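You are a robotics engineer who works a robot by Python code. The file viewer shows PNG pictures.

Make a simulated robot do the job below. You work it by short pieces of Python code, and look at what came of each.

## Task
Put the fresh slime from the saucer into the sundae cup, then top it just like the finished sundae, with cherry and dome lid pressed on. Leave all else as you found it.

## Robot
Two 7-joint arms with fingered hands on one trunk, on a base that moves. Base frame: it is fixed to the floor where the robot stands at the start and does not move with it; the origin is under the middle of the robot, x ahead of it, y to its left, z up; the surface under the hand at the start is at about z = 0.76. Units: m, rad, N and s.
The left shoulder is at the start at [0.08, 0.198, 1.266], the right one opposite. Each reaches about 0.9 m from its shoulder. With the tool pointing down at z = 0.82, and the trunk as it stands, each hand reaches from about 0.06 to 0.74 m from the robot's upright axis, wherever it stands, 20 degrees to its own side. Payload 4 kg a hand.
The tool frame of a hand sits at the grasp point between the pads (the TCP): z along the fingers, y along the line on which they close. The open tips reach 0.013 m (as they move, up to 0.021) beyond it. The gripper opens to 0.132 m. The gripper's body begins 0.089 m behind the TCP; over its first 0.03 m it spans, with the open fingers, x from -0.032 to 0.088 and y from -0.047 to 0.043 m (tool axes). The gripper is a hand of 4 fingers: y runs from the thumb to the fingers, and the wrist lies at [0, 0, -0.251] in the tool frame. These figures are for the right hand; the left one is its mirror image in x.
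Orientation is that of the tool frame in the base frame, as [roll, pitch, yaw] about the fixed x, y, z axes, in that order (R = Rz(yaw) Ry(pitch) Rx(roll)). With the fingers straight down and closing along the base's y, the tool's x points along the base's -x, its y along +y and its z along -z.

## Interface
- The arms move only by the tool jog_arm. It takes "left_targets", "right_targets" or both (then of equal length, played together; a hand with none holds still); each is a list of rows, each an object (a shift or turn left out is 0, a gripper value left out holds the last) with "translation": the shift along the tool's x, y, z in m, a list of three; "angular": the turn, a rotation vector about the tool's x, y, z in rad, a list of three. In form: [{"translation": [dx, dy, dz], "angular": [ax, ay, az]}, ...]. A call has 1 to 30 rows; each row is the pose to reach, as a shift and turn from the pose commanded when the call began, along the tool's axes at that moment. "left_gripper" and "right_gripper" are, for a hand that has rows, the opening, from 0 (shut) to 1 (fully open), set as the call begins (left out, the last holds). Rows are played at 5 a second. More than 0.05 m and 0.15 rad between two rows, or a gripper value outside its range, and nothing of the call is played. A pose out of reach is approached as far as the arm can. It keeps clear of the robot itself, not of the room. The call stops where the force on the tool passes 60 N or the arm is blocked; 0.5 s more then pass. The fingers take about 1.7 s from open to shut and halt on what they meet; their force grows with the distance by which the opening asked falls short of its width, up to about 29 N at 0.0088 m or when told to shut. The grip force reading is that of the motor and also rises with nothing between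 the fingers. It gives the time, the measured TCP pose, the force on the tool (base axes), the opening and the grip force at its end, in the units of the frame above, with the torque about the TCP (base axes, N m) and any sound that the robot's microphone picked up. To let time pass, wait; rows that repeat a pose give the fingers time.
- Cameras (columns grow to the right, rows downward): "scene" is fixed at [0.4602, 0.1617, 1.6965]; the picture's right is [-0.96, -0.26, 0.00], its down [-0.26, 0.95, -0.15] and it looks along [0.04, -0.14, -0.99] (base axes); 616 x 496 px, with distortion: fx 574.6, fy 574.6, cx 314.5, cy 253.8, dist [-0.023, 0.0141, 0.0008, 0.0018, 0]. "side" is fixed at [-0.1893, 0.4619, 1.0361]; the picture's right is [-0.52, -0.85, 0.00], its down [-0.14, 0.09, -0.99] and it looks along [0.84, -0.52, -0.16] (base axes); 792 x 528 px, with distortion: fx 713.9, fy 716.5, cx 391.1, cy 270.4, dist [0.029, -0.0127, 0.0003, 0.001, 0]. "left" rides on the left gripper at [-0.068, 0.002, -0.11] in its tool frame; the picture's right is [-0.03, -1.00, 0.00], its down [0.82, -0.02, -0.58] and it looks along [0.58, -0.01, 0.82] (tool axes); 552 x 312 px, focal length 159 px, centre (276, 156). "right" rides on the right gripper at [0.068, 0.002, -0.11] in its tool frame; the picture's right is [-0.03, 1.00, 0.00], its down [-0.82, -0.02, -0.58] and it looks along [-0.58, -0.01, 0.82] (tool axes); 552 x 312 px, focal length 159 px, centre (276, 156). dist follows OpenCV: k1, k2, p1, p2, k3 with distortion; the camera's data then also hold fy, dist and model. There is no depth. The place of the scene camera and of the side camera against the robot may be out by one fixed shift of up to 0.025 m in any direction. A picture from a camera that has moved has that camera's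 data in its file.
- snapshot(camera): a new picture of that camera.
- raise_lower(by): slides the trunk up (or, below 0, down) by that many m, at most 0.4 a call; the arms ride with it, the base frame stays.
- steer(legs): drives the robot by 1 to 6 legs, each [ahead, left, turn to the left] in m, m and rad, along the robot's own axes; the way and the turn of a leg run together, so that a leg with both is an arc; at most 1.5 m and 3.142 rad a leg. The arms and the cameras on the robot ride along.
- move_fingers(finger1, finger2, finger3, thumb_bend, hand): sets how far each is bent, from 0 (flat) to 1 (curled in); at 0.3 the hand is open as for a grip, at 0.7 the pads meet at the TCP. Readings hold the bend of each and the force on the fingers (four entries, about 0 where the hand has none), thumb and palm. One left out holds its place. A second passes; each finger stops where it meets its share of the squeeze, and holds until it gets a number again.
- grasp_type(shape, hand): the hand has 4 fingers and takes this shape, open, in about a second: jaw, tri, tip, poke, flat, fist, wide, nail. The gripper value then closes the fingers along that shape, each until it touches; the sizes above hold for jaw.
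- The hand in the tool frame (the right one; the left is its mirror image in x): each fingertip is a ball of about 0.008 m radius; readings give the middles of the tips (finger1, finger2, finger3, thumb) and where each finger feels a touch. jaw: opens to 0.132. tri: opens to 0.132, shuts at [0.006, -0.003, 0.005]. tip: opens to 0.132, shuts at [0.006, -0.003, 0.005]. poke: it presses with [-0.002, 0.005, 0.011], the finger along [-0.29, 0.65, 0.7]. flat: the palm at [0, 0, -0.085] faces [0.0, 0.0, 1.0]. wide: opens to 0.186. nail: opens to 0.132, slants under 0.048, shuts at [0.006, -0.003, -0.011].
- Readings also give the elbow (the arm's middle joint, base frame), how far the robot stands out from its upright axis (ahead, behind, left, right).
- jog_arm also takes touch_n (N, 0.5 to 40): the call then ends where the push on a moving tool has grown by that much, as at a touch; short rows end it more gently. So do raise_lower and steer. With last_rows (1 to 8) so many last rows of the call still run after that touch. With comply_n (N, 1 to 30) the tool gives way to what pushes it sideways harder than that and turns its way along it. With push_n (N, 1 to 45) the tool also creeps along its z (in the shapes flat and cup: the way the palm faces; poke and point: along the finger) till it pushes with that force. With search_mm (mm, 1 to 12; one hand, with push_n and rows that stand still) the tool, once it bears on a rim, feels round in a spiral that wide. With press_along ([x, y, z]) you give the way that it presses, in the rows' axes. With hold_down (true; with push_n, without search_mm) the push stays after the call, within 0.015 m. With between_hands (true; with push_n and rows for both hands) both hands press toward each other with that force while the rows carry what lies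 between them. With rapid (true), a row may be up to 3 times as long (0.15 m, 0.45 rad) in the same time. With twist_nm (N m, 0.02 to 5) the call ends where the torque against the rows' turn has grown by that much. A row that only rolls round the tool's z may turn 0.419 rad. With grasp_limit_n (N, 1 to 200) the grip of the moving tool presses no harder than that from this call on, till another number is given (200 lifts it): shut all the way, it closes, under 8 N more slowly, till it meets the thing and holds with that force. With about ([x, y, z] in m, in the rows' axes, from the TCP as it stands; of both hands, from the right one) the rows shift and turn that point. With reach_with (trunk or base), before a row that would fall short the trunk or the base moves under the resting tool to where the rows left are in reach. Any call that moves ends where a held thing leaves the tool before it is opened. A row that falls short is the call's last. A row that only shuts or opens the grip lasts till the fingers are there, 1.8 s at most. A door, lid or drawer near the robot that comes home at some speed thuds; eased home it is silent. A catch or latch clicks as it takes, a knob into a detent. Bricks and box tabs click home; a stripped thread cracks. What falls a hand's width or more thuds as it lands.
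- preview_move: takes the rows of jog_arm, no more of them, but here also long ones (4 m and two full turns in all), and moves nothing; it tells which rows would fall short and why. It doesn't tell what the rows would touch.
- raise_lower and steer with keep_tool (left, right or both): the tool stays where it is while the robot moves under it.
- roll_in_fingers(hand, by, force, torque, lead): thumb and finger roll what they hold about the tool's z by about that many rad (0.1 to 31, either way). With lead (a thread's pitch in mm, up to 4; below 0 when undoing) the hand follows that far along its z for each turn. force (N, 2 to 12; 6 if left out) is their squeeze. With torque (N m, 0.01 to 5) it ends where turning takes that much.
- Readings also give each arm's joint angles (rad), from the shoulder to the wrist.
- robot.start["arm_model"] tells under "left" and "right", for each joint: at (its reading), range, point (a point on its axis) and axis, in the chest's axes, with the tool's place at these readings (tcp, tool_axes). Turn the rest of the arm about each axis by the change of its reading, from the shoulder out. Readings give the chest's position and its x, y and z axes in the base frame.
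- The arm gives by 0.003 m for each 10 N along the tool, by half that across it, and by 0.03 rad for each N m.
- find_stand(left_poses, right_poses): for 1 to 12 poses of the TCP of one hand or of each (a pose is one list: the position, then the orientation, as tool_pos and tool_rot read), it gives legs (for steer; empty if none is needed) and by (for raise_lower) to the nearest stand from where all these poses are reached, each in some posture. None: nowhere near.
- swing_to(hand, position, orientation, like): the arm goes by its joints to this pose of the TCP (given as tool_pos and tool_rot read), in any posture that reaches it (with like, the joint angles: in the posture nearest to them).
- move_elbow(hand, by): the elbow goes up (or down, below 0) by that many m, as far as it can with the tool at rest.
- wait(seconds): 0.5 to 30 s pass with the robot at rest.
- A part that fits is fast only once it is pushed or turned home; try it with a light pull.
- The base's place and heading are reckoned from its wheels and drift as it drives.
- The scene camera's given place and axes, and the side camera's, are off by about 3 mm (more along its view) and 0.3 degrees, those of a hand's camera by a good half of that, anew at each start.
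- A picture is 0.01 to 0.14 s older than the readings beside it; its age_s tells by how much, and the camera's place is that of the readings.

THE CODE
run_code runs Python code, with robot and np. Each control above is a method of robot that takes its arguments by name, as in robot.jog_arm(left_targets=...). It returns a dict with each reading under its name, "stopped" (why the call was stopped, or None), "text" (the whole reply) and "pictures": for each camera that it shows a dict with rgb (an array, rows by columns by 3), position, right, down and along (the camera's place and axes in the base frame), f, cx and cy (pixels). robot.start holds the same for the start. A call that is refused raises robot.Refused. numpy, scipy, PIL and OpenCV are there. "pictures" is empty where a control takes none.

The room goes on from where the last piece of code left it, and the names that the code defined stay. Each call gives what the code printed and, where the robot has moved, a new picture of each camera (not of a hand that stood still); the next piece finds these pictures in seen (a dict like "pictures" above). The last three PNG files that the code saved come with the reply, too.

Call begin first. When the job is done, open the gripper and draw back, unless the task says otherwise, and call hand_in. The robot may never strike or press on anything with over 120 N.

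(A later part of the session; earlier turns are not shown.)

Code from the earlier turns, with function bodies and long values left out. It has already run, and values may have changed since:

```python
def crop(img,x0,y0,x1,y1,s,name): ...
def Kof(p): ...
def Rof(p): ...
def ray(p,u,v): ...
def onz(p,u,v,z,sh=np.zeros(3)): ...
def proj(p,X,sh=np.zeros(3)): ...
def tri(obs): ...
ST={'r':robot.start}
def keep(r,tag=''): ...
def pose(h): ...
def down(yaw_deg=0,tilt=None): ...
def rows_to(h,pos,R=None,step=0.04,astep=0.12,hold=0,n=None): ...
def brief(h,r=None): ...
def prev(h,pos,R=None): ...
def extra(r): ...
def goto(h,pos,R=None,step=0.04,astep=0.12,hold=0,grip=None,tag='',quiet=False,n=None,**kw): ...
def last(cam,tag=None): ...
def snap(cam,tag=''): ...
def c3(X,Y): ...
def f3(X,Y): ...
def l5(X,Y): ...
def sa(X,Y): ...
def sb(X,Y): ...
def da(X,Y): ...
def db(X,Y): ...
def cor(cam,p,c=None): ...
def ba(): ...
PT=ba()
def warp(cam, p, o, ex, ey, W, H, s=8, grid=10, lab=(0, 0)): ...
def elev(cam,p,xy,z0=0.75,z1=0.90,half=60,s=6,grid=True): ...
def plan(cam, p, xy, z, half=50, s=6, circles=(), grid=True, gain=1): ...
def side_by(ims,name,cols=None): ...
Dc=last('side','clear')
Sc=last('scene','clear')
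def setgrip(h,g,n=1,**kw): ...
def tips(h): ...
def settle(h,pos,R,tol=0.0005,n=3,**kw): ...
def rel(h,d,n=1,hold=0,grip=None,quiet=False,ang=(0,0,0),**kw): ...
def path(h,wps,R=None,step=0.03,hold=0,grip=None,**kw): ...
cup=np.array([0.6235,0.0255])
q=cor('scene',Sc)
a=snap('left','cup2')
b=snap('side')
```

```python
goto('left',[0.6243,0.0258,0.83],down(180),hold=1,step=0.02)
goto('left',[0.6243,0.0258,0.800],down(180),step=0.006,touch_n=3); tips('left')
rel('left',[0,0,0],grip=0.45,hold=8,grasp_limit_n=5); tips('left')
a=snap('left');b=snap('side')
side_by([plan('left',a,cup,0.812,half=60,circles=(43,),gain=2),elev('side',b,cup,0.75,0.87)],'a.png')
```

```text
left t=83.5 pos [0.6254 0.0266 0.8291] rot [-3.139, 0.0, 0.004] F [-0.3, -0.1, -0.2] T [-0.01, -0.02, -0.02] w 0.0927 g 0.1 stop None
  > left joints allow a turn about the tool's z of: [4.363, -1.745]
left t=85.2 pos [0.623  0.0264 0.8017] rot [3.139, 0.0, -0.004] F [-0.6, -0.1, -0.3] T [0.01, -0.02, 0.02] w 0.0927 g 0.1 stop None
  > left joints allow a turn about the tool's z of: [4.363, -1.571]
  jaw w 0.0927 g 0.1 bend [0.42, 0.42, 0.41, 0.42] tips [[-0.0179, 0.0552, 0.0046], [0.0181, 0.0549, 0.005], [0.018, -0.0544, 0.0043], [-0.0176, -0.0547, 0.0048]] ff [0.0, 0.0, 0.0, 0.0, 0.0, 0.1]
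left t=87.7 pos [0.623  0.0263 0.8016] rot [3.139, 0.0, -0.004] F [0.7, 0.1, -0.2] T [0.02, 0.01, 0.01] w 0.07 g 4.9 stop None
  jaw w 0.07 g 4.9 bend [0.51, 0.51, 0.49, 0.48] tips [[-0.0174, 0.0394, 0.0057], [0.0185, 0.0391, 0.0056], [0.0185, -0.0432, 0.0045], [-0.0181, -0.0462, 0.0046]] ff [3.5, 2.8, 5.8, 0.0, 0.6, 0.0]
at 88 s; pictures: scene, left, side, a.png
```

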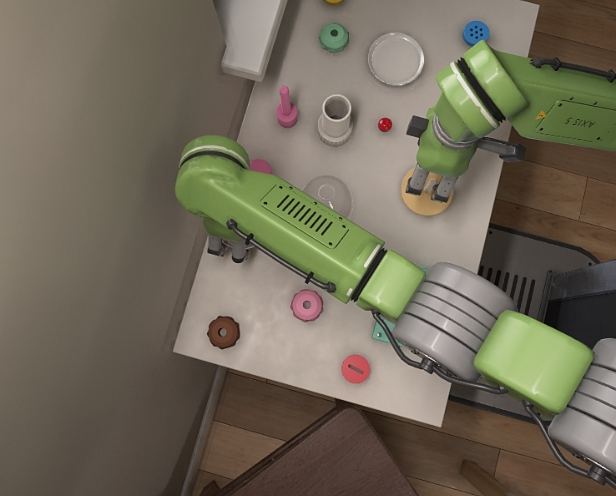

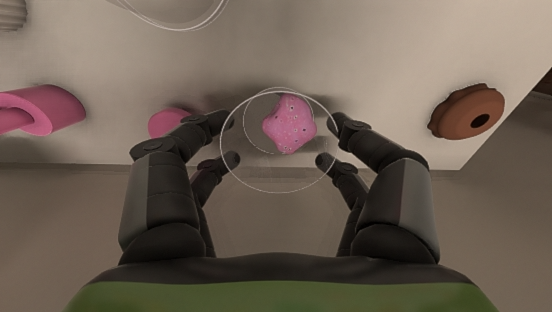

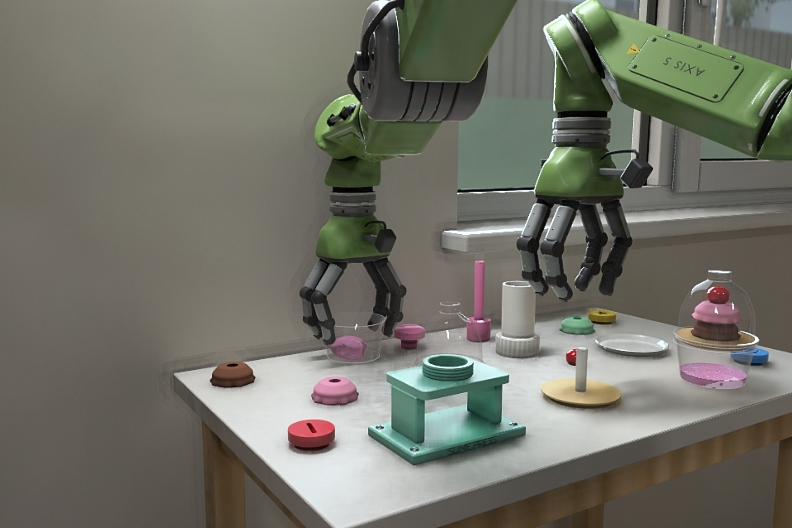

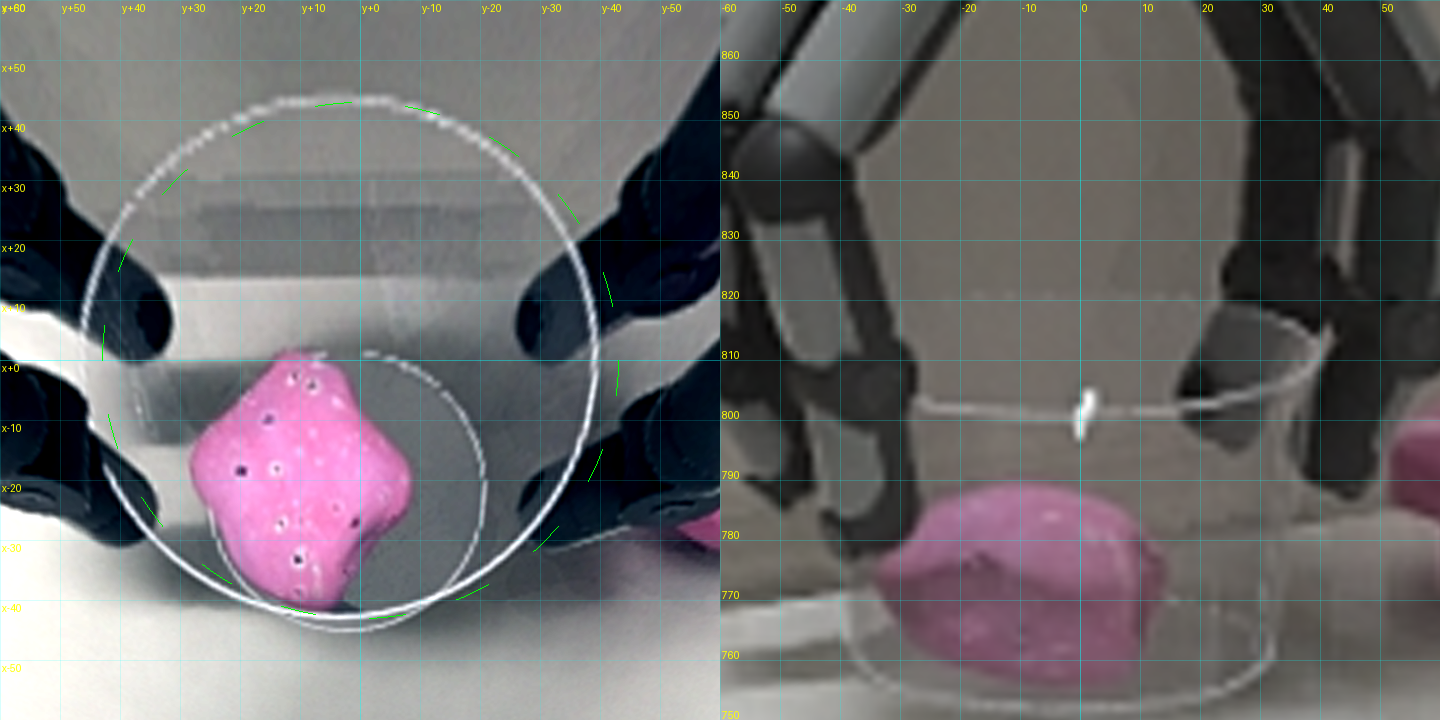

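```python
rel('left',[0,0,0.007],n=2); tips('left')
rel('left',[-0.032,0.032,0],n=4,hold=1); tips('left')
rel('left',[0,0,-0.009],n=5,touch_n=2.5); tips('left')
setgrip('left',0.72); tips('left')
rel('left',[0,0,0.07],n=3,hold=2)
a=snap('left','cup3');b=snap('side','cup3')
cup=np.array([0.592,0.061])
side_by([plan('left',a,cup,0.812,half=60,circles=(43,),gain=2),elev('side',b,cup,0.75,0.87)],'a.png')
```

```text
left t=88.4 pos [0.6246 0.026  0.8079] rot [3.139, -0.001, -0.004] F [-0.4, 0.3, -0.9] T [-0.02, 0.0, -0.01] w 0.07 g 5.4 stop None
  jaw w 0.07 g 5.4 bend [0.51, 0.51, 0.49, 0.48] tips [[-0.0174, 0.0394, 0.0057], [0.0185, 0.0391, 0.0056], [0.0185, -0.0432, 0.0045], [-0.0181, -0.0462, 0.0046]] ff [3.4, 2.7, 5.8, 0.0, 0.6, 0.0]
left t=89.9 pos [0.5918 0.0582 0.8075] rot [3.139, 0.0, -0.004] F [-0.4, 0.5, 0.0] T [0.01, 0.01, 0.0] w 0.07 g 4.9 stop None
  jaw w 0.07 g 4.9 bend [0.51, 0.51, 0.49, 0.48] tips [[-0.0174, 0.0394, 0.0057], [0.0185, 0.0391, 0.0056], [0.0185, -0.0432, 0.0045], [-0.0181, -0.0462, 0.0046]] ff [3.4, 2.9, 5.7, 0.0, 0.6, 0.1]
left t=91.6 pos [0.5918 0.0571 0.8011] rot [3.14, 0.0, -0.004] F [0.6, -0.1, 0.1] T [0.03, -0.02, -0.04] w 0.07 g 4.5 stop stopped in row 5 (left hand): the force on the tool changed by as much as was asked; the commanded pose now lies on the row's line, as far along as the tool got
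  jaw w 0.07 g 4.5 bend [0.51, 0.52, 0.49, 0.48] tips [[-0.0181, 0.0385, 0.0053], [0.0185, 0.0391, 0.0056], [0.0185, -0.0432, 0.0045], [-0.0181, -0.0462, 0.0046]] ff [3.3, 2.9, 5.0, 0.0, 1.1, 0.0]
  jaw w 0.0936 g 0.0 bend [0.41, 0.41, 0.41, 0.42] tips [[-0.0182, 0.0555, 0.0051], [0.0187, 0.0551, 0.0046], [0.0182, -0.0545, 0.005], [-0.0183, -0.0546, 0.0053]] ff [0.0, 0.1, 0.1, 0.1, 0.0, 0.0]
left t=94.3 pos [0.5914 0.0574 0.8691] rot [3.139, -0.001, -0.004] F [-0.3, 0.7, -0.3] T [0.0, 0.0, 0.01] w 0.0936 g 0.1 stop None
at 94 s; pictures: scene, left, side, a.png
```

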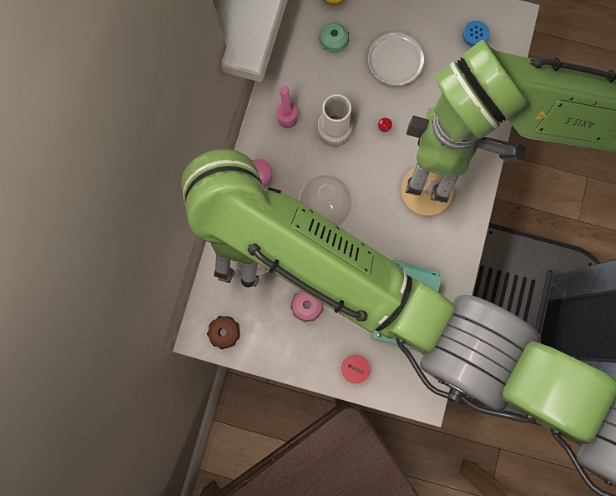

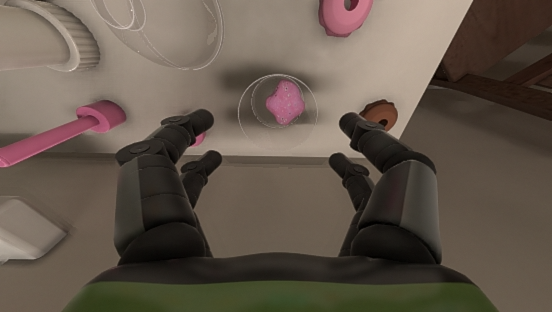

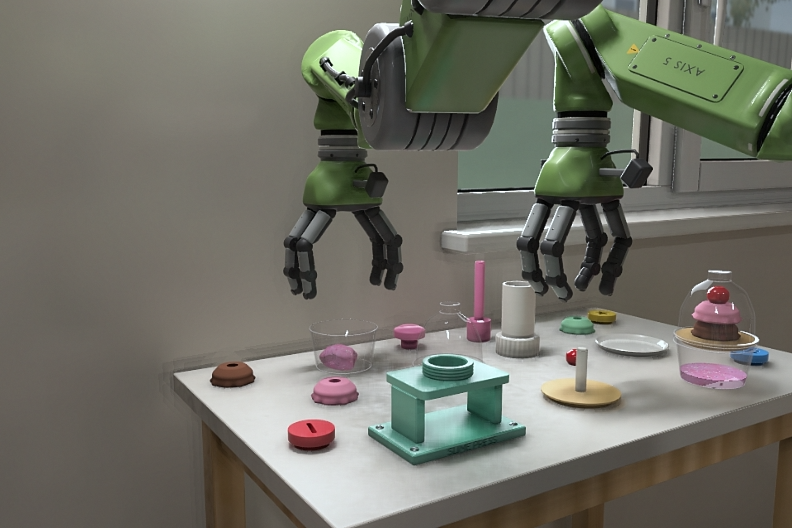

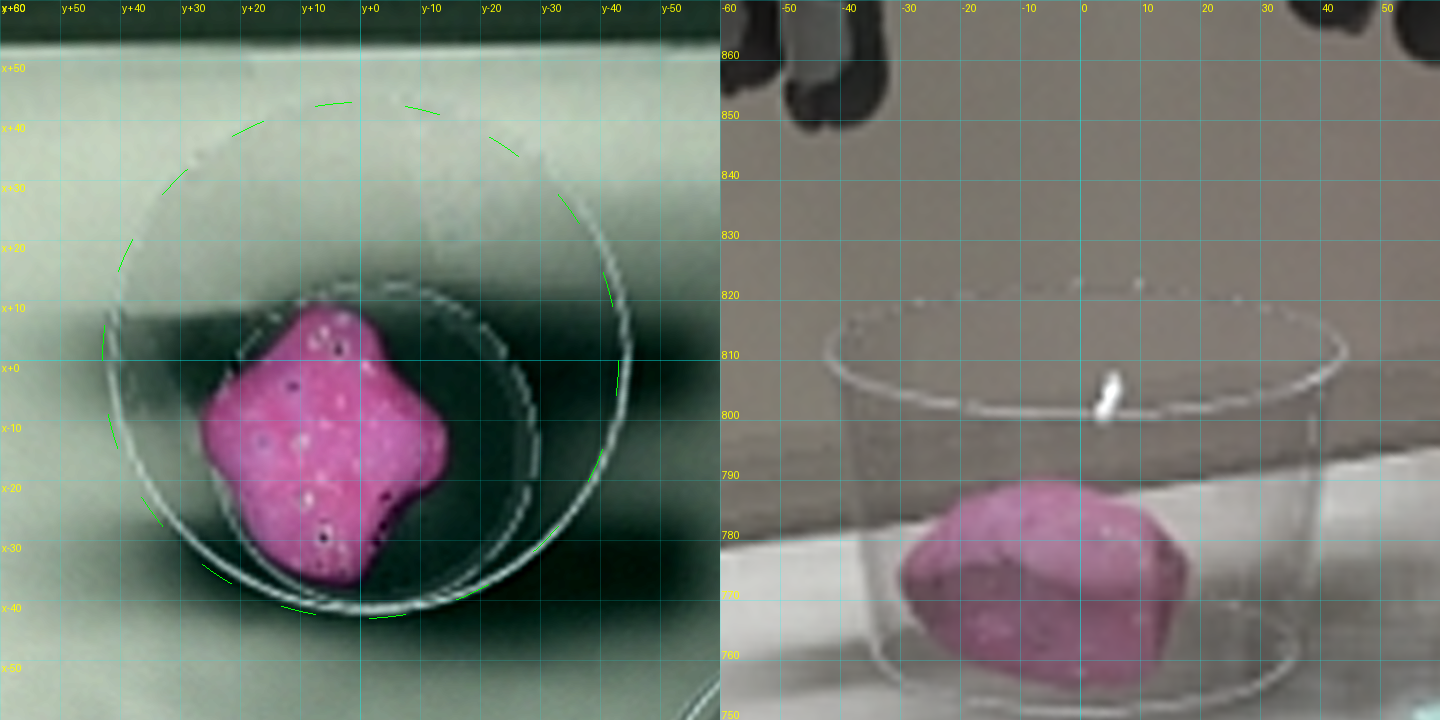

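```python
cup=np.array([0.5925,0.0595])
path('left',[[0.58,0.10,0.90],[0.46,0.30,0.93]],down(180),step=0.04)
def fine(h,pos,R=None,tol=0.0006,n=4,gain=0.6):
    pos=np.array(pos,float)
    for i in range(n):
        p,Rm=pose(h); e=pos-p; a=(R*Rm.inv()).as_rotvec() if R is not None else np.zeros(3)
        if np.abs(e).max()<tol and np.linalg.norm(a)<0.005: break
        g=gain if np.linalg.norm(e)<0.003 else 1
        rel(h,e*g,n=int(max(1,np.ceil(np.linalg.norm(e)/0.015))),ang=a*gain,hold=1,quiet=True)
    brief(h)
post=np.array([0.3530,-0.1108])
setgrip('right',0.22)
goto('right',[post[0]+0.018,post[1],0.84],down(0),step=0.025,hold=1)
fine('right',[post[0]+0.018,post[1],0.835],down(0))
rel('right',[0,0,-0.026],n=4,touch_n=3)
fine('right',[post[0]+0.018,post[1],0.809],down(0)); tips('right')
a=snap('right');b=snap('side')
p,R=pose('right')
side_by([plan('right',a,post,0.804,half=30,s=12,circles=(6,)),elev('side',b,post,0.75,0.87)],'a.png')
```

```text
left t=96.5 pos [0.4606 0.3005 0.9312] rot [3.137, -0.001, -0.004] F [0.2, 0.6, -0.5] T [0.02, 0.0, -0.01] w 0.0936 g 0.0 stop None
right t=99.5 pos [ 0.3691 -0.1114  0.8386] rot [3.141, -0.002, 3.141] F [-0.4, 0.8, -0.4] T [0.0, 0.0, 0.01] w 0.029 g 0.1 stop None
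  > right joints allow a turn about the tool's z of: [2.269, -4.189]
right t=101.5 pos [ 0.3706 -0.1106  0.8353] rot [3.141, 0.0, 3.141] F [0.6, 0.1, 0.9] T [-0.03, 0.02, -0.01] w 0.029 g 0.0 stop None
right t=102.9 pos [ 0.3712 -0.1105  0.8095] rot [3.141, -0.002, 3.141] F [0.0, -0.3, -0.5] T [-0.02, 0.03, -0.04] w 0.029 g 0.1 stop None
right t=102.9 pos [ 0.3712 -0.1105  0.8095] rot [3.141, -0.002, 3.141] F [0.0, -0.3, -0.5] T [-0.02, 0.03, -0.04] w 0.029 g 0.1 stop None
  jaw w 0.029 g 0.1 bend [0.61, 0.61, 0.61, 0.61] tips [[0.0182, 0.0213, 0.0055], [-0.0173, 0.0219, 0.0051], [-0.0192, -0.0225, 0.005], [0.018, -0.0229, 0.0058]] ff [0.1, 0.1, 0.0, 0.0, 0.0, 0.0]
at 103 s; pictures: scene, right, left, side, a.png
```

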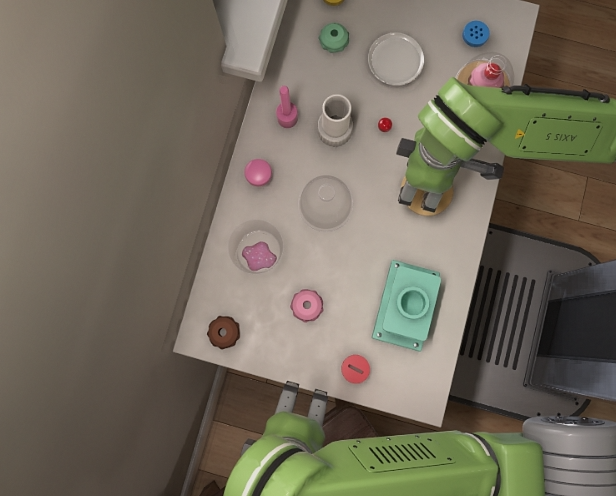

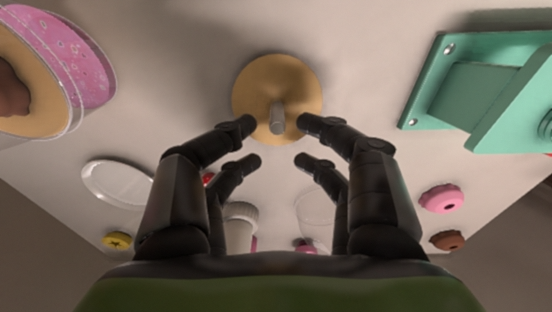

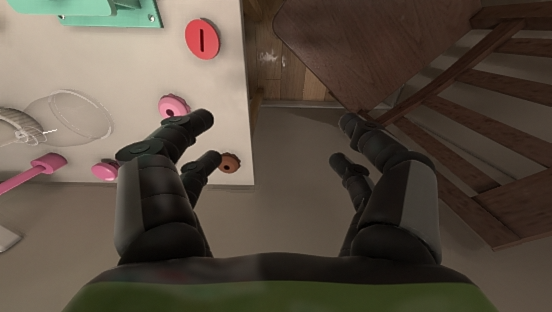

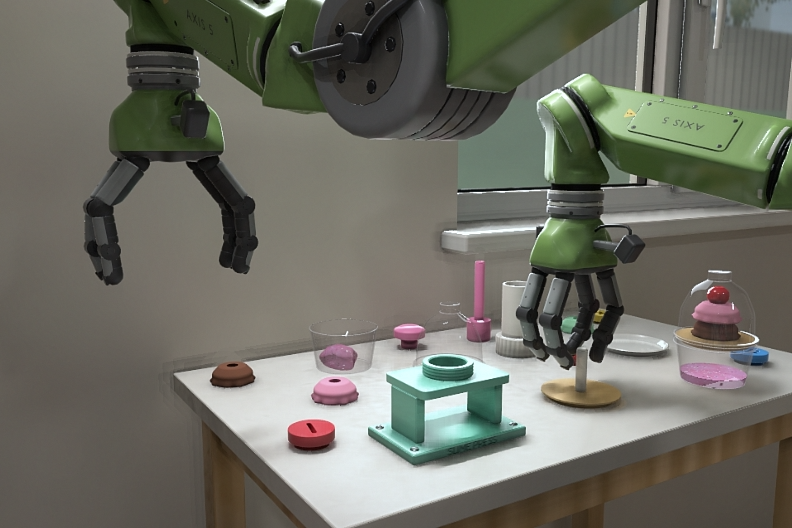

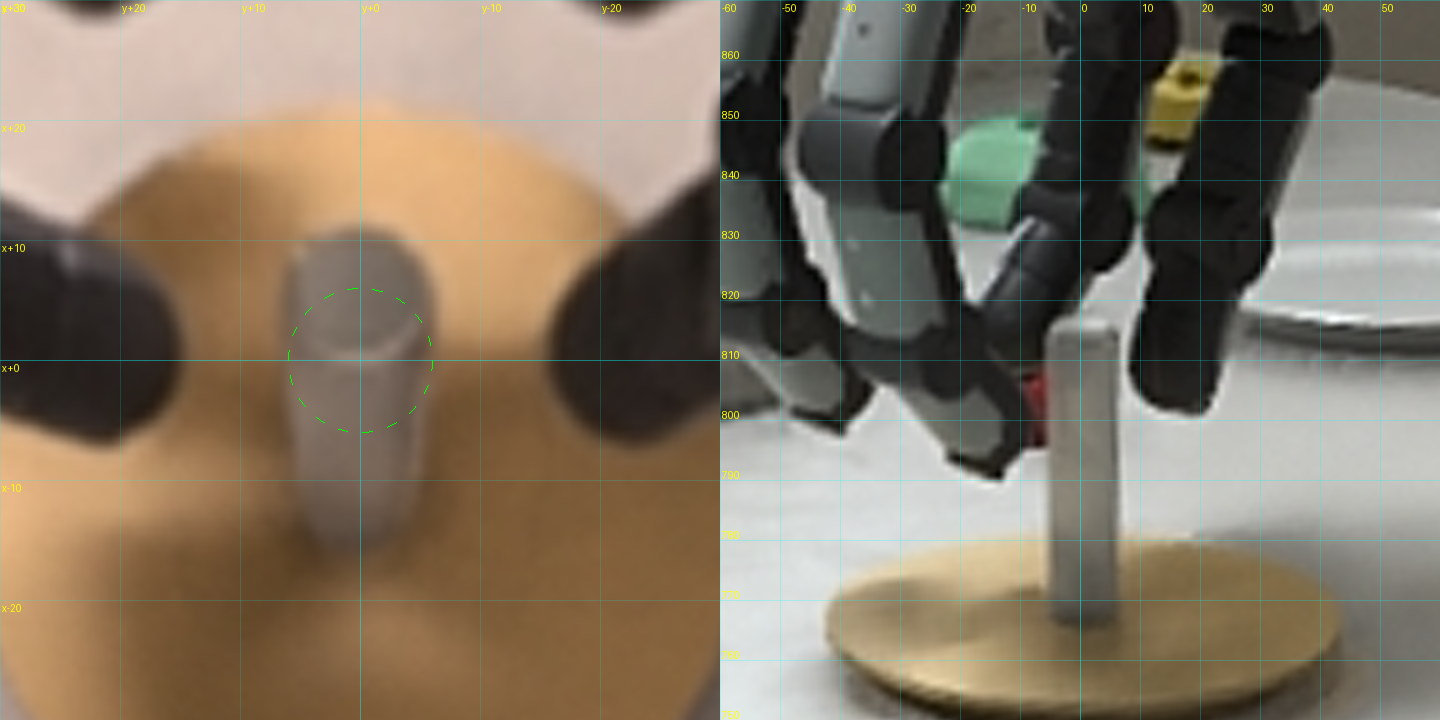

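```python
setgrip('right',0.14,grasp_limit_n=7); tips('right')
rel('right',[0,0,0],grip=0.0,hold=7,grasp_limit_n=7); tips('right')
a=snap('right');b=snap('side')
side_by([plan('right',a,post,0.804,half=30,s=12,circles=(6,)),elev('side',b,post,0.75,0.87)],'a.png')
```

```text
jaw w 0.0173 g 0.1 bend [0.66, 0.66, 0.66, 0.65] tips [[0.0181, 0.0148, 0.0047], [-0.0179, 0.0149, 0.0048], [-0.0178, -0.0144, 0.0049], [0.0178, -0.0161, 0.0046]] ff [0.0, 0.0, 0.0, 0.0, 0.1, 0.0]
right t=106.0 pos [ 0.3712 -0.1104  0.8098] rot [3.141, 0.0, 3.141] F [-0.4, -0.2, -0.2] T [-0.02, 0.01, 0.02] w 0.003 g 6.7 stop None
  jaw w 0.003 g 6.7 bend [0.67, 0.71, 0.71, 0.69] tips [[0.0172, 0.0129, 0.0055], [-0.0181, 0.0067, 0.0036], [-0.0178, -0.0053, 0.0037], [0.0178, -0.0098, 0.0064]] ff [7.2, 0.0, 0.1, 0.0, 7.3, 0.0]
at 106 s; pictures: scene, right, side, a.png
```

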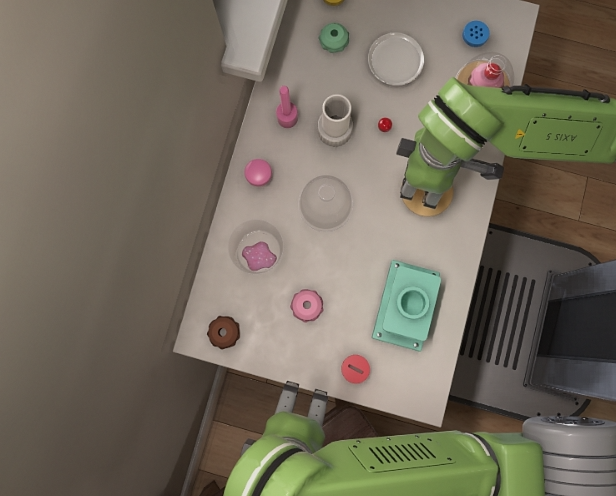

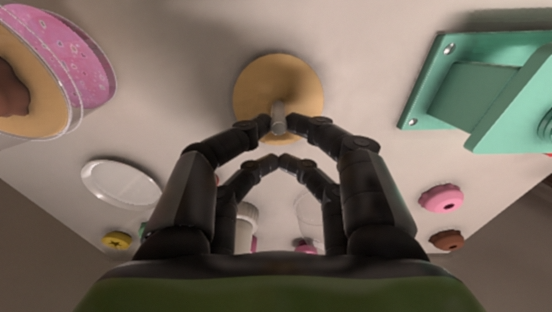

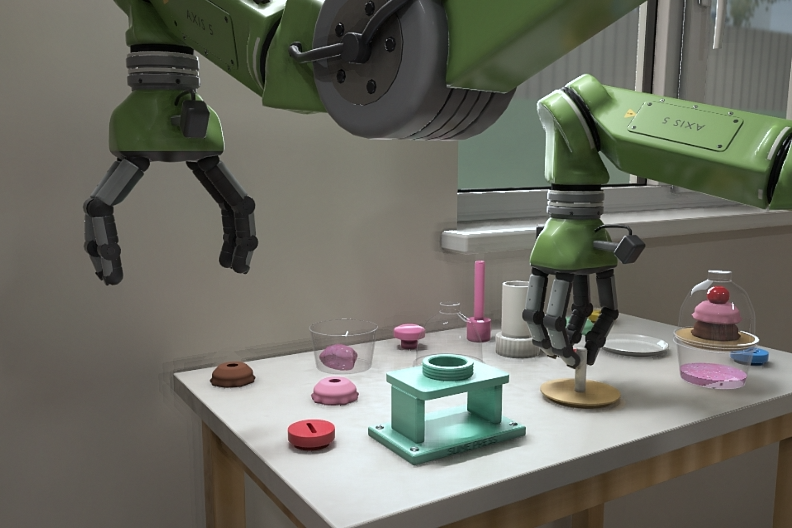

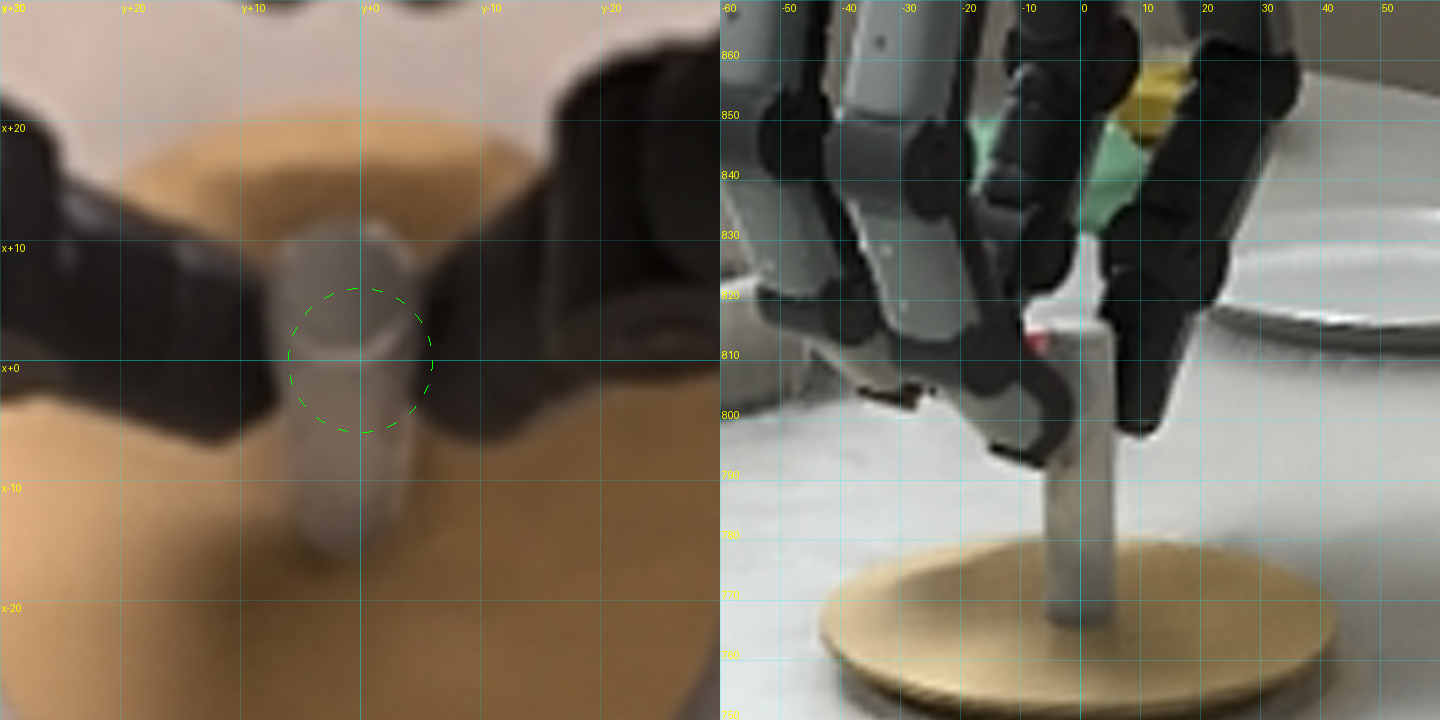

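```python
rel('right',[0,0,0.03],n=4,hold=1); tips('right')
a=snap('right');b=snap('side')
p,R=pose('right'); w=p+[-0.0182,0.001,-0.0418]
ims=[plan('right',a,w,w[2],half=60,s=6,circles=(43,)),elev('side',b,w,0.76,0.88)]
side_by(ims,'a.png')
prev('right',[0.611,0.0585,0.855],down(0))
```

```text
right t=107.1 pos [ 0.3712 -0.11    0.8402] rot [3.139, 0.0, -3.141] F [0.1, -0.1, -0.8] T [0.03, 0.03, 0.02] w 0.003 g 6.4 stop None
  jaw w 0.003 g 6.4 bend [0.67, 0.71, 0.71, 0.69] tips [[0.0172, 0.0129, 0.0055], [-0.0181, 0.0067, 0.0036], [-0.0178, -0.0053, 0.0037], [0.0178, -0.0098, 0.0064]] ff [7.2, 0.1, 0.0, 0.1, 7.2, 0.0]
every row is in reach
right fingertips at the last pose, as now bent (base frame): [[0.593, 0.071, 0.849], [0.629, 0.065, 0.851], [0.629, 0.053, 0.851], [0.593, 0.048, 0.849]]
at 107 s; pictures: scene, right, side, a.png
```

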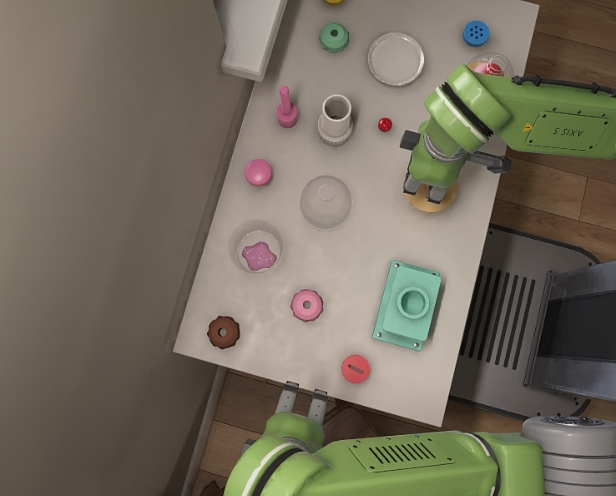

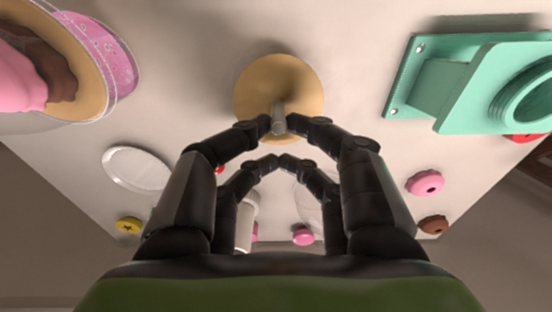

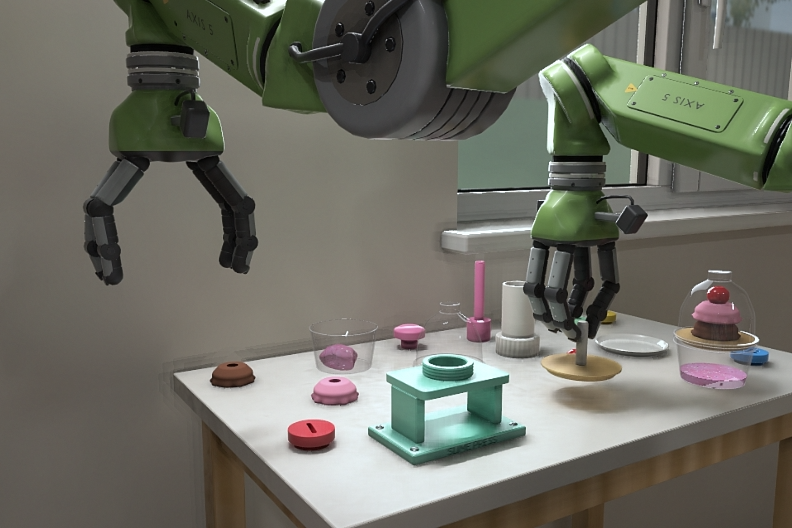

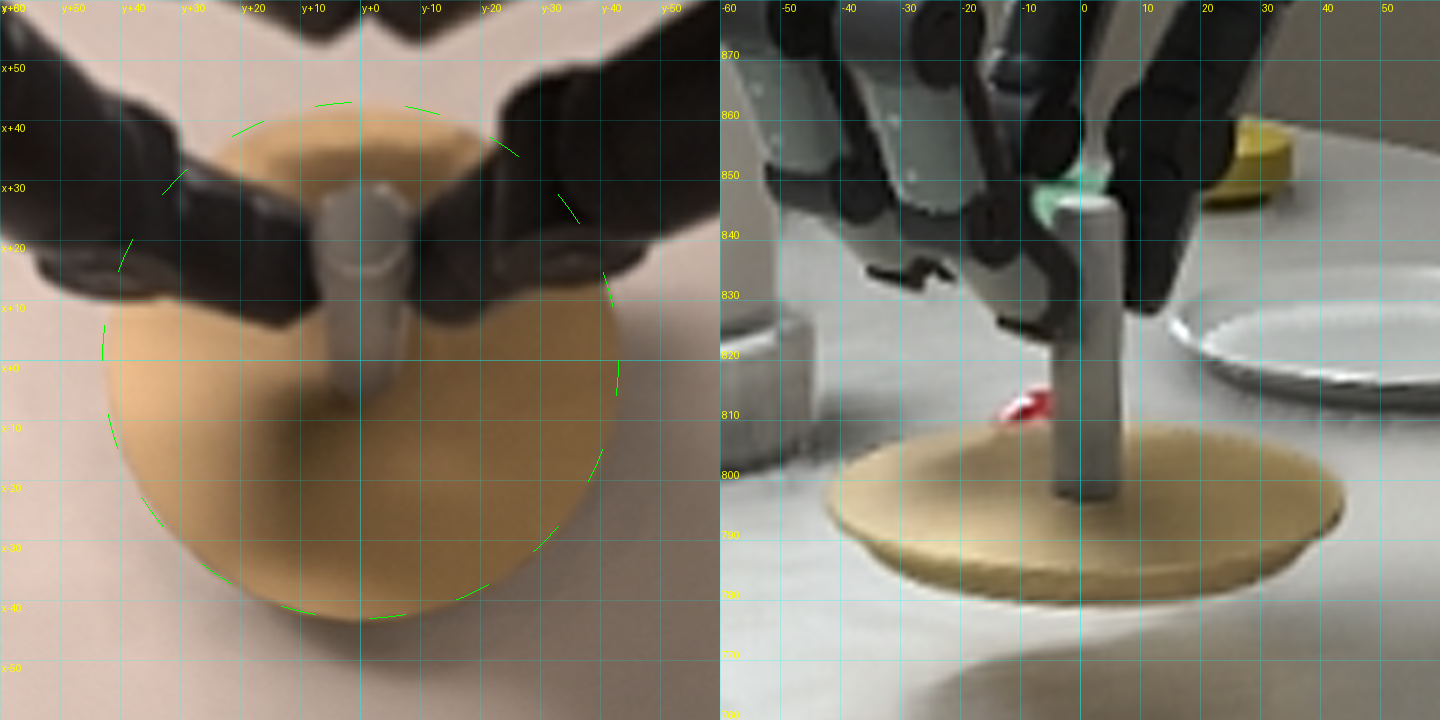

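```python
woff=np.array([-0.0186,0.0007,-0.0418])
tgt=np.array([cup[0],cup[1],0.815])-woff
path('right',[[0.375,-0.105,0.915],[0.48,0.01,0.92],[tgt[0],tgt[1],0.915],[tgt[0],tgt[1],0.885]],down(0),step=0.03,hold=1)
fine('right',[tgt[0],tgt[1],0.875],down(0)); tips('right')
a=snap('right');b=snap('side');c=snap('scene')
p,R=pose('right'); w=p+woff
side_by([plan('right',a,cup,w[2],half=60,s=6,circles=(43,)),plan('right',a,cup,0.812,half=60,s=6,circles=(43,)),elev('side',b,cup,0.76,0.88),plan('scene',c,cup,0.812,half=60,s=6,circles=(43,))],'a.png',2)
```

```text
right t=111.6 pos [0.6103 0.0599 0.8845] rot [-3.138, 0.002, -3.141] F [-0.7, 0.1, 0.7] T [0.01, -0.01, -0.03] w 0.003 g 6.5 stop None
right t=113.7 pos [0.6115 0.058  0.8736] rot [3.137, -0.004, 3.141] F [0.7, -0.1, -0.1] T [0.02, 0.04, -0.02] w 0.003 g 6.5 stop None
  jaw w 0.003 g 6.5 bend [0.67, 0.71, 0.71, 0.69] tips [[0.0172, 0.0129, 0.0055], [-0.0181, 0.0067, 0.0036], [-0.0178, -0.0053, 0.0037], [0.0178, -0.0098, 0.0064]] ff [7.1, 0.0, 0.0, 0.1, 7.0, 0.0]
at 114 s; pictures: scene, right, side, a.png
```

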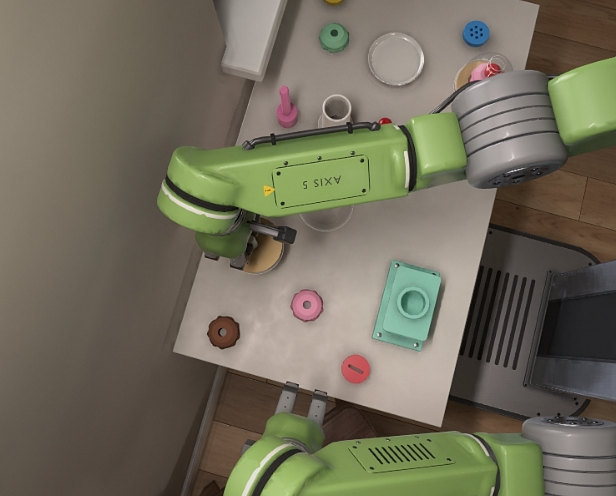

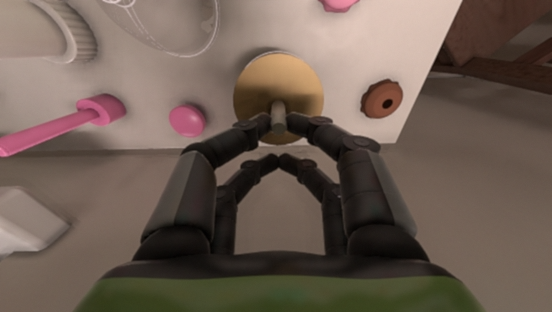

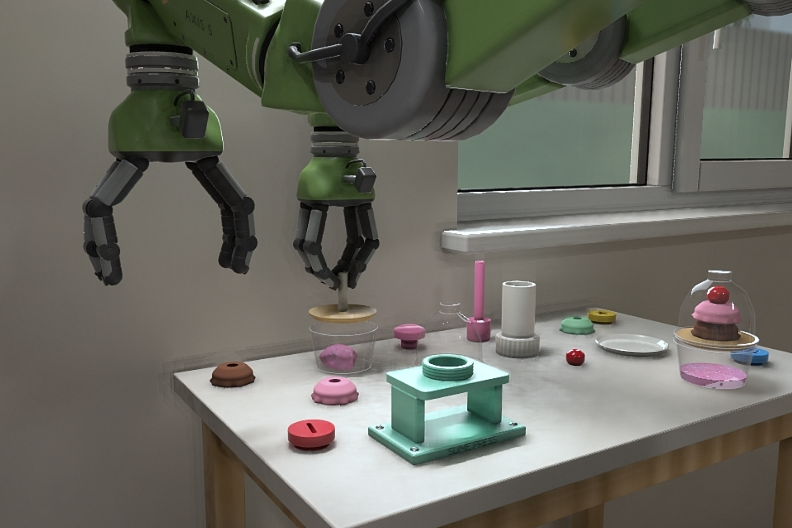

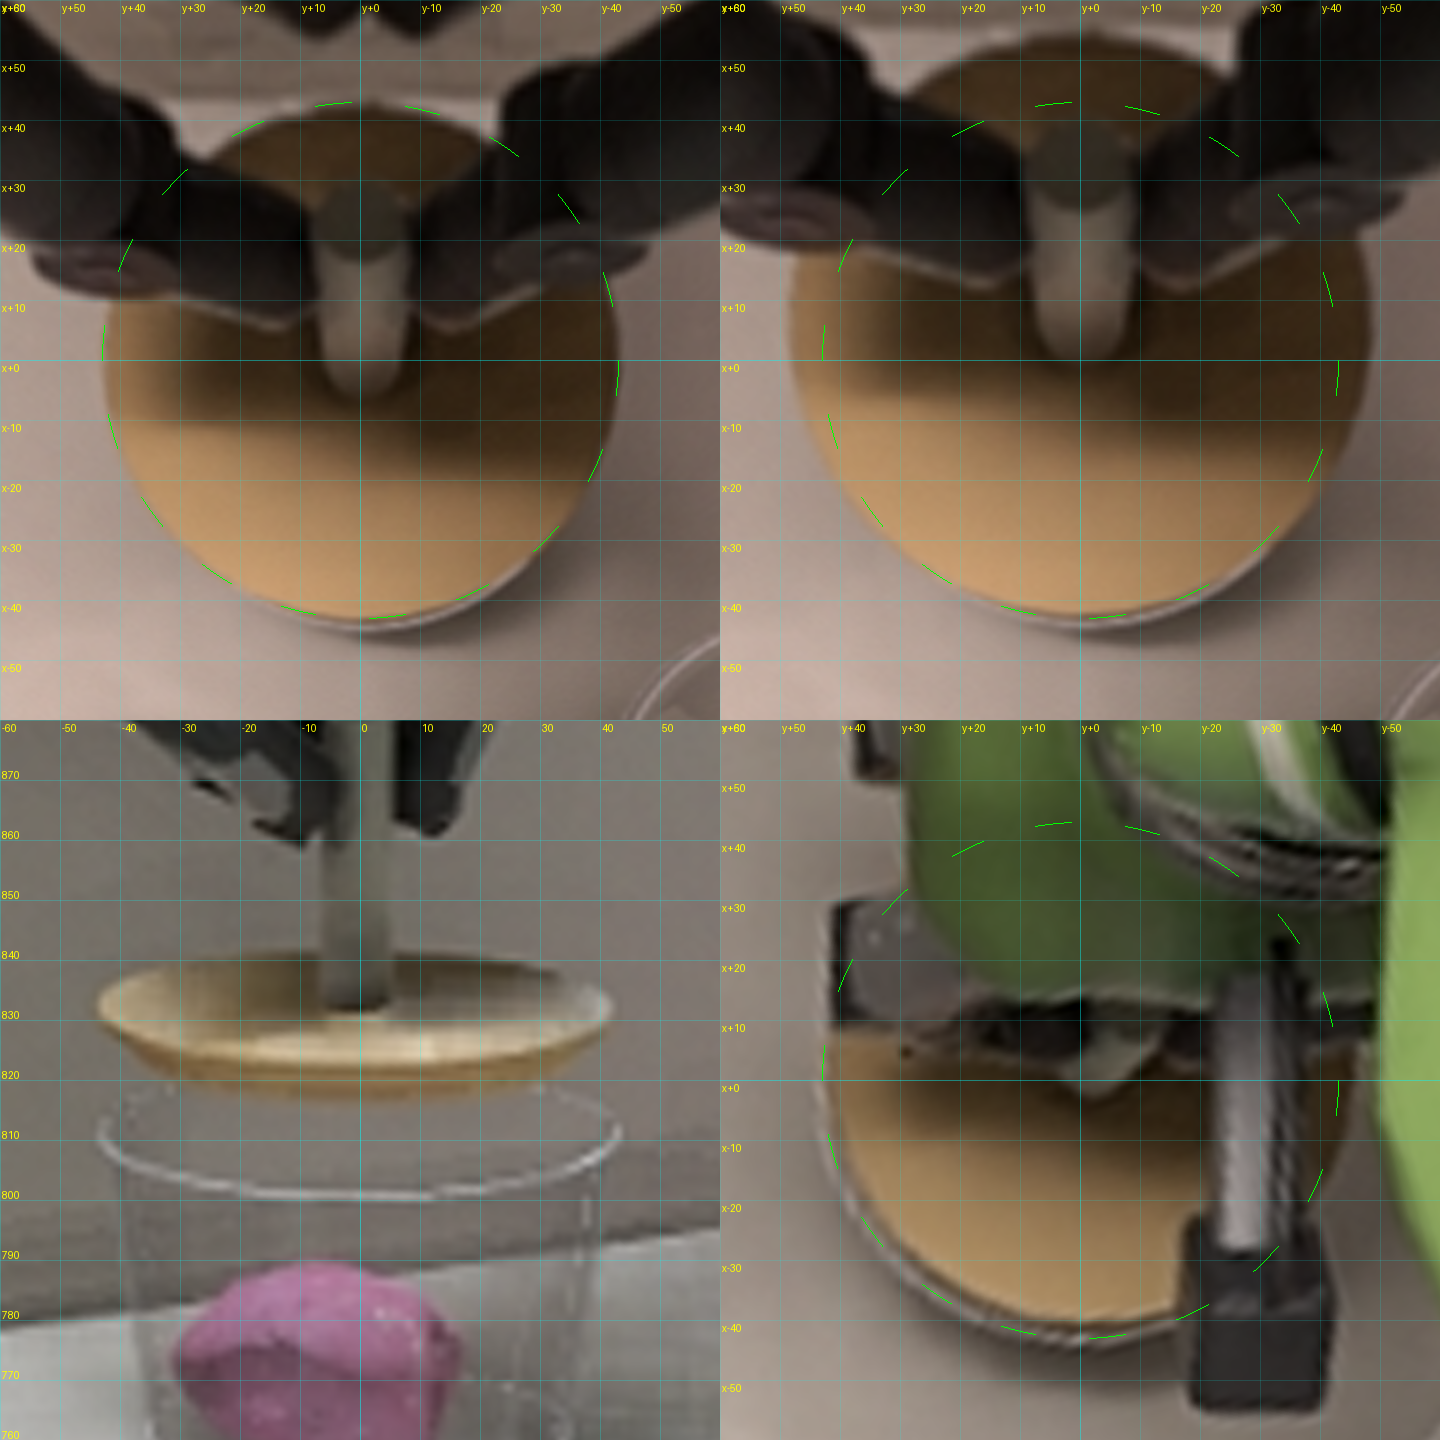

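```python
rel('right',[-0.0012,-0.0004,-0.008],n=2,hold=1)
rel('right',[0,0,-0.012],n=8,touch_n=2.5); tips('right')
a=snap('right');b=snap('side');c=snap('scene')
side_by([plan('right',a,cup,0.815,half=60,s=6,circles=(43,)),elev('side',b,cup,0.76,0.88)],'a.png',2)
```

```text
right t=114.4 pos [0.6108 0.0583 0.8654] rot [3.137, -0.004, 3.141] F [-0.4, -0.9, -0.5] T [-0.02, -0.01, 0.02] w 0.003 g 7.6 stop None
right t=116.8 pos [0.6108 0.0574 0.8557] rot [3.137, -0.004, 3.141] F [0.1, 0.1, 1.0] T [0.01, 0.01, 0.02] w 0.0031 g 6.7 stop stopped in row 8 (right hand): the force on the tool changed by as much as was asked; the commanded pose now lies on the row's line, as far along as the tool got
  jaw w 0.0031 g 6.7 bend [0.67, 0.71, 0.71, 0.69] tips [[0.0172, 0.0129, 0.0055], [-0.0181, 0.0067, 0.0036], [-0.0178, -0.0053, 0.0037], [0.0179, -0.0104, 0.0052]] ff [7.7, 0.0, 0.0, 0.0, 7.5, 0.0]
at 117 s; pictures: scene, right, side, a.png
```

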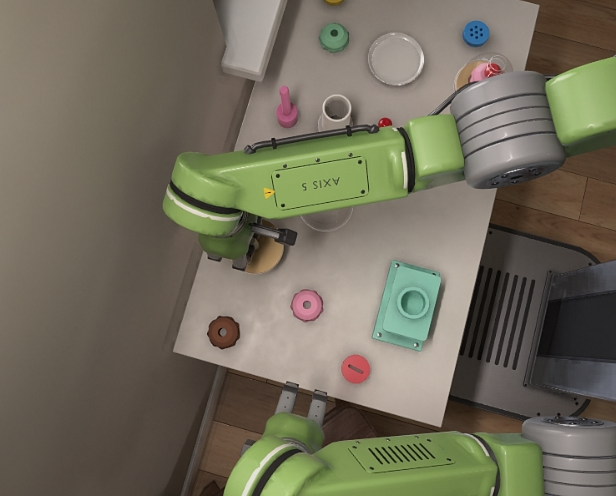

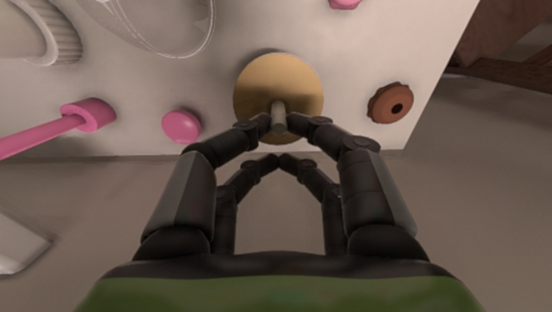

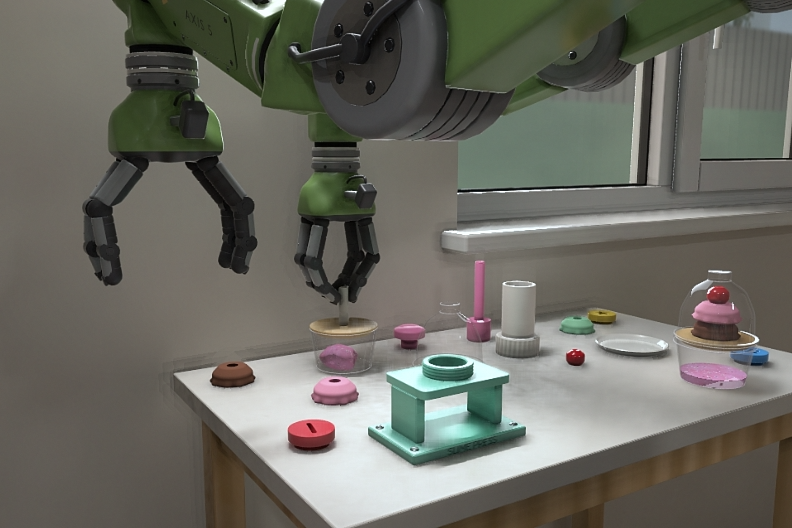

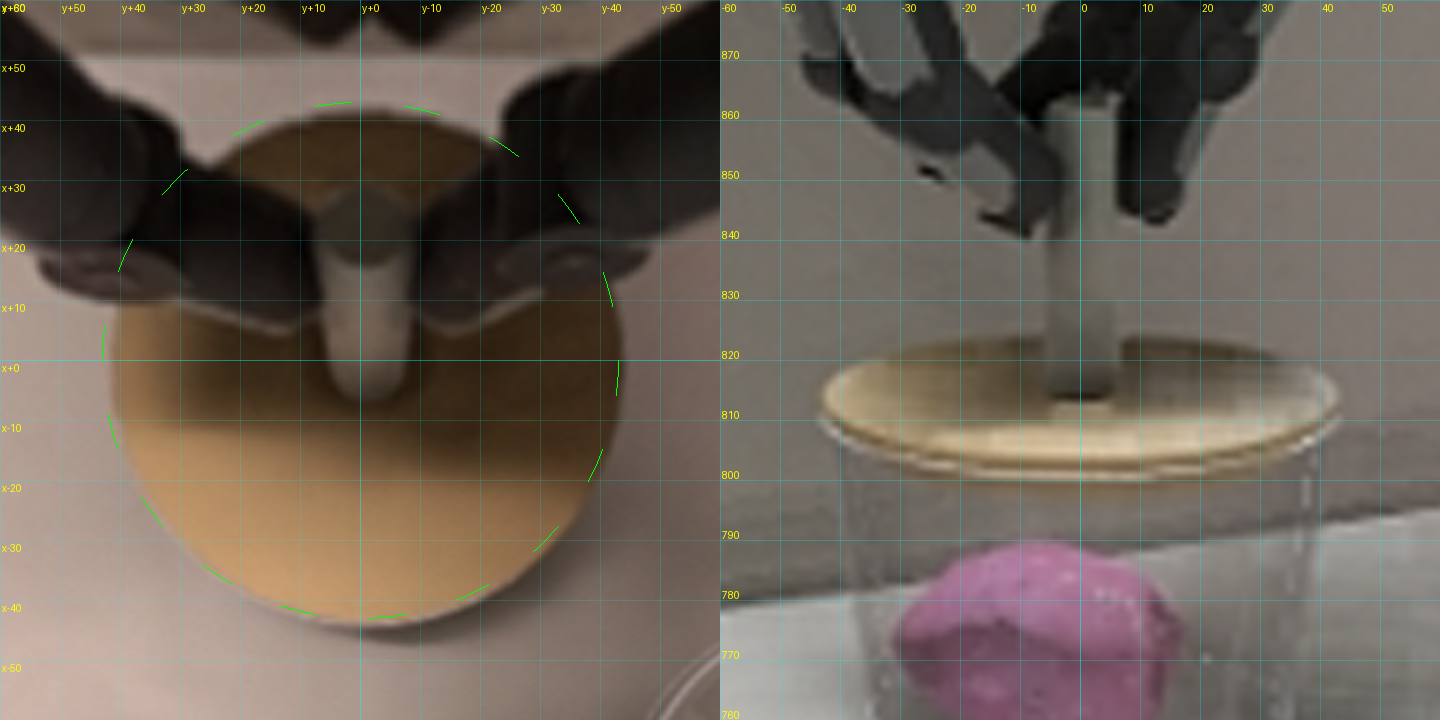

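```python
setgrip('right',0.25); tips('right')
rel('right',[0,0,0.035],n=3,hold=1)
a=snap('right','post1');b=snap('side','post1')
path('right',[[0.60,0.05,0.91],[0.47,-0.15,0.91]],down(0))
c=snap('scene','post1')
side_by([plan('right',a,cup,0.815,half=60,s=6,circles=(43,)),plan('right',a,cup,0.862,half=20,s=18,circles=(5.5,)),elev('side',b,cup,0.76,0.88),plan('scene',c,cup,0.815,half=60,s=6,circles=(43,))],'a.png',2)
```

```text
jaw w 0.0332 g 0.1 bend [0.6, 0.6, 0.61, 0.6] tips [[0.0177, 0.0242, 0.0058], [-0.0183, 0.0236, 0.0056], [-0.0179, -0.0247, 0.0052], [0.0183, -0.0242, 0.0048]] ff [0.0, 0.0, 0.0, 0.0, 0.0, 0.0]
right t=119.4 pos [0.6099 0.0577 0.8908] rot [3.137, -0.003, 3.141] F [-0.5, 0.6, -0.6] T [0.01, 0.02, 0.02] w 0.0334 g 0.0 stop None
right t=122.3 pos [ 0.4704 -0.1484  0.9084] rot [3.138, 0.007, -3.14] F [-0.9, 0.2, 0.0] T [0.01, -0.04, -0.02] w 0.0334 g 0.1 stop None
at 122 s; pictures: scene, right, side, a.png
```

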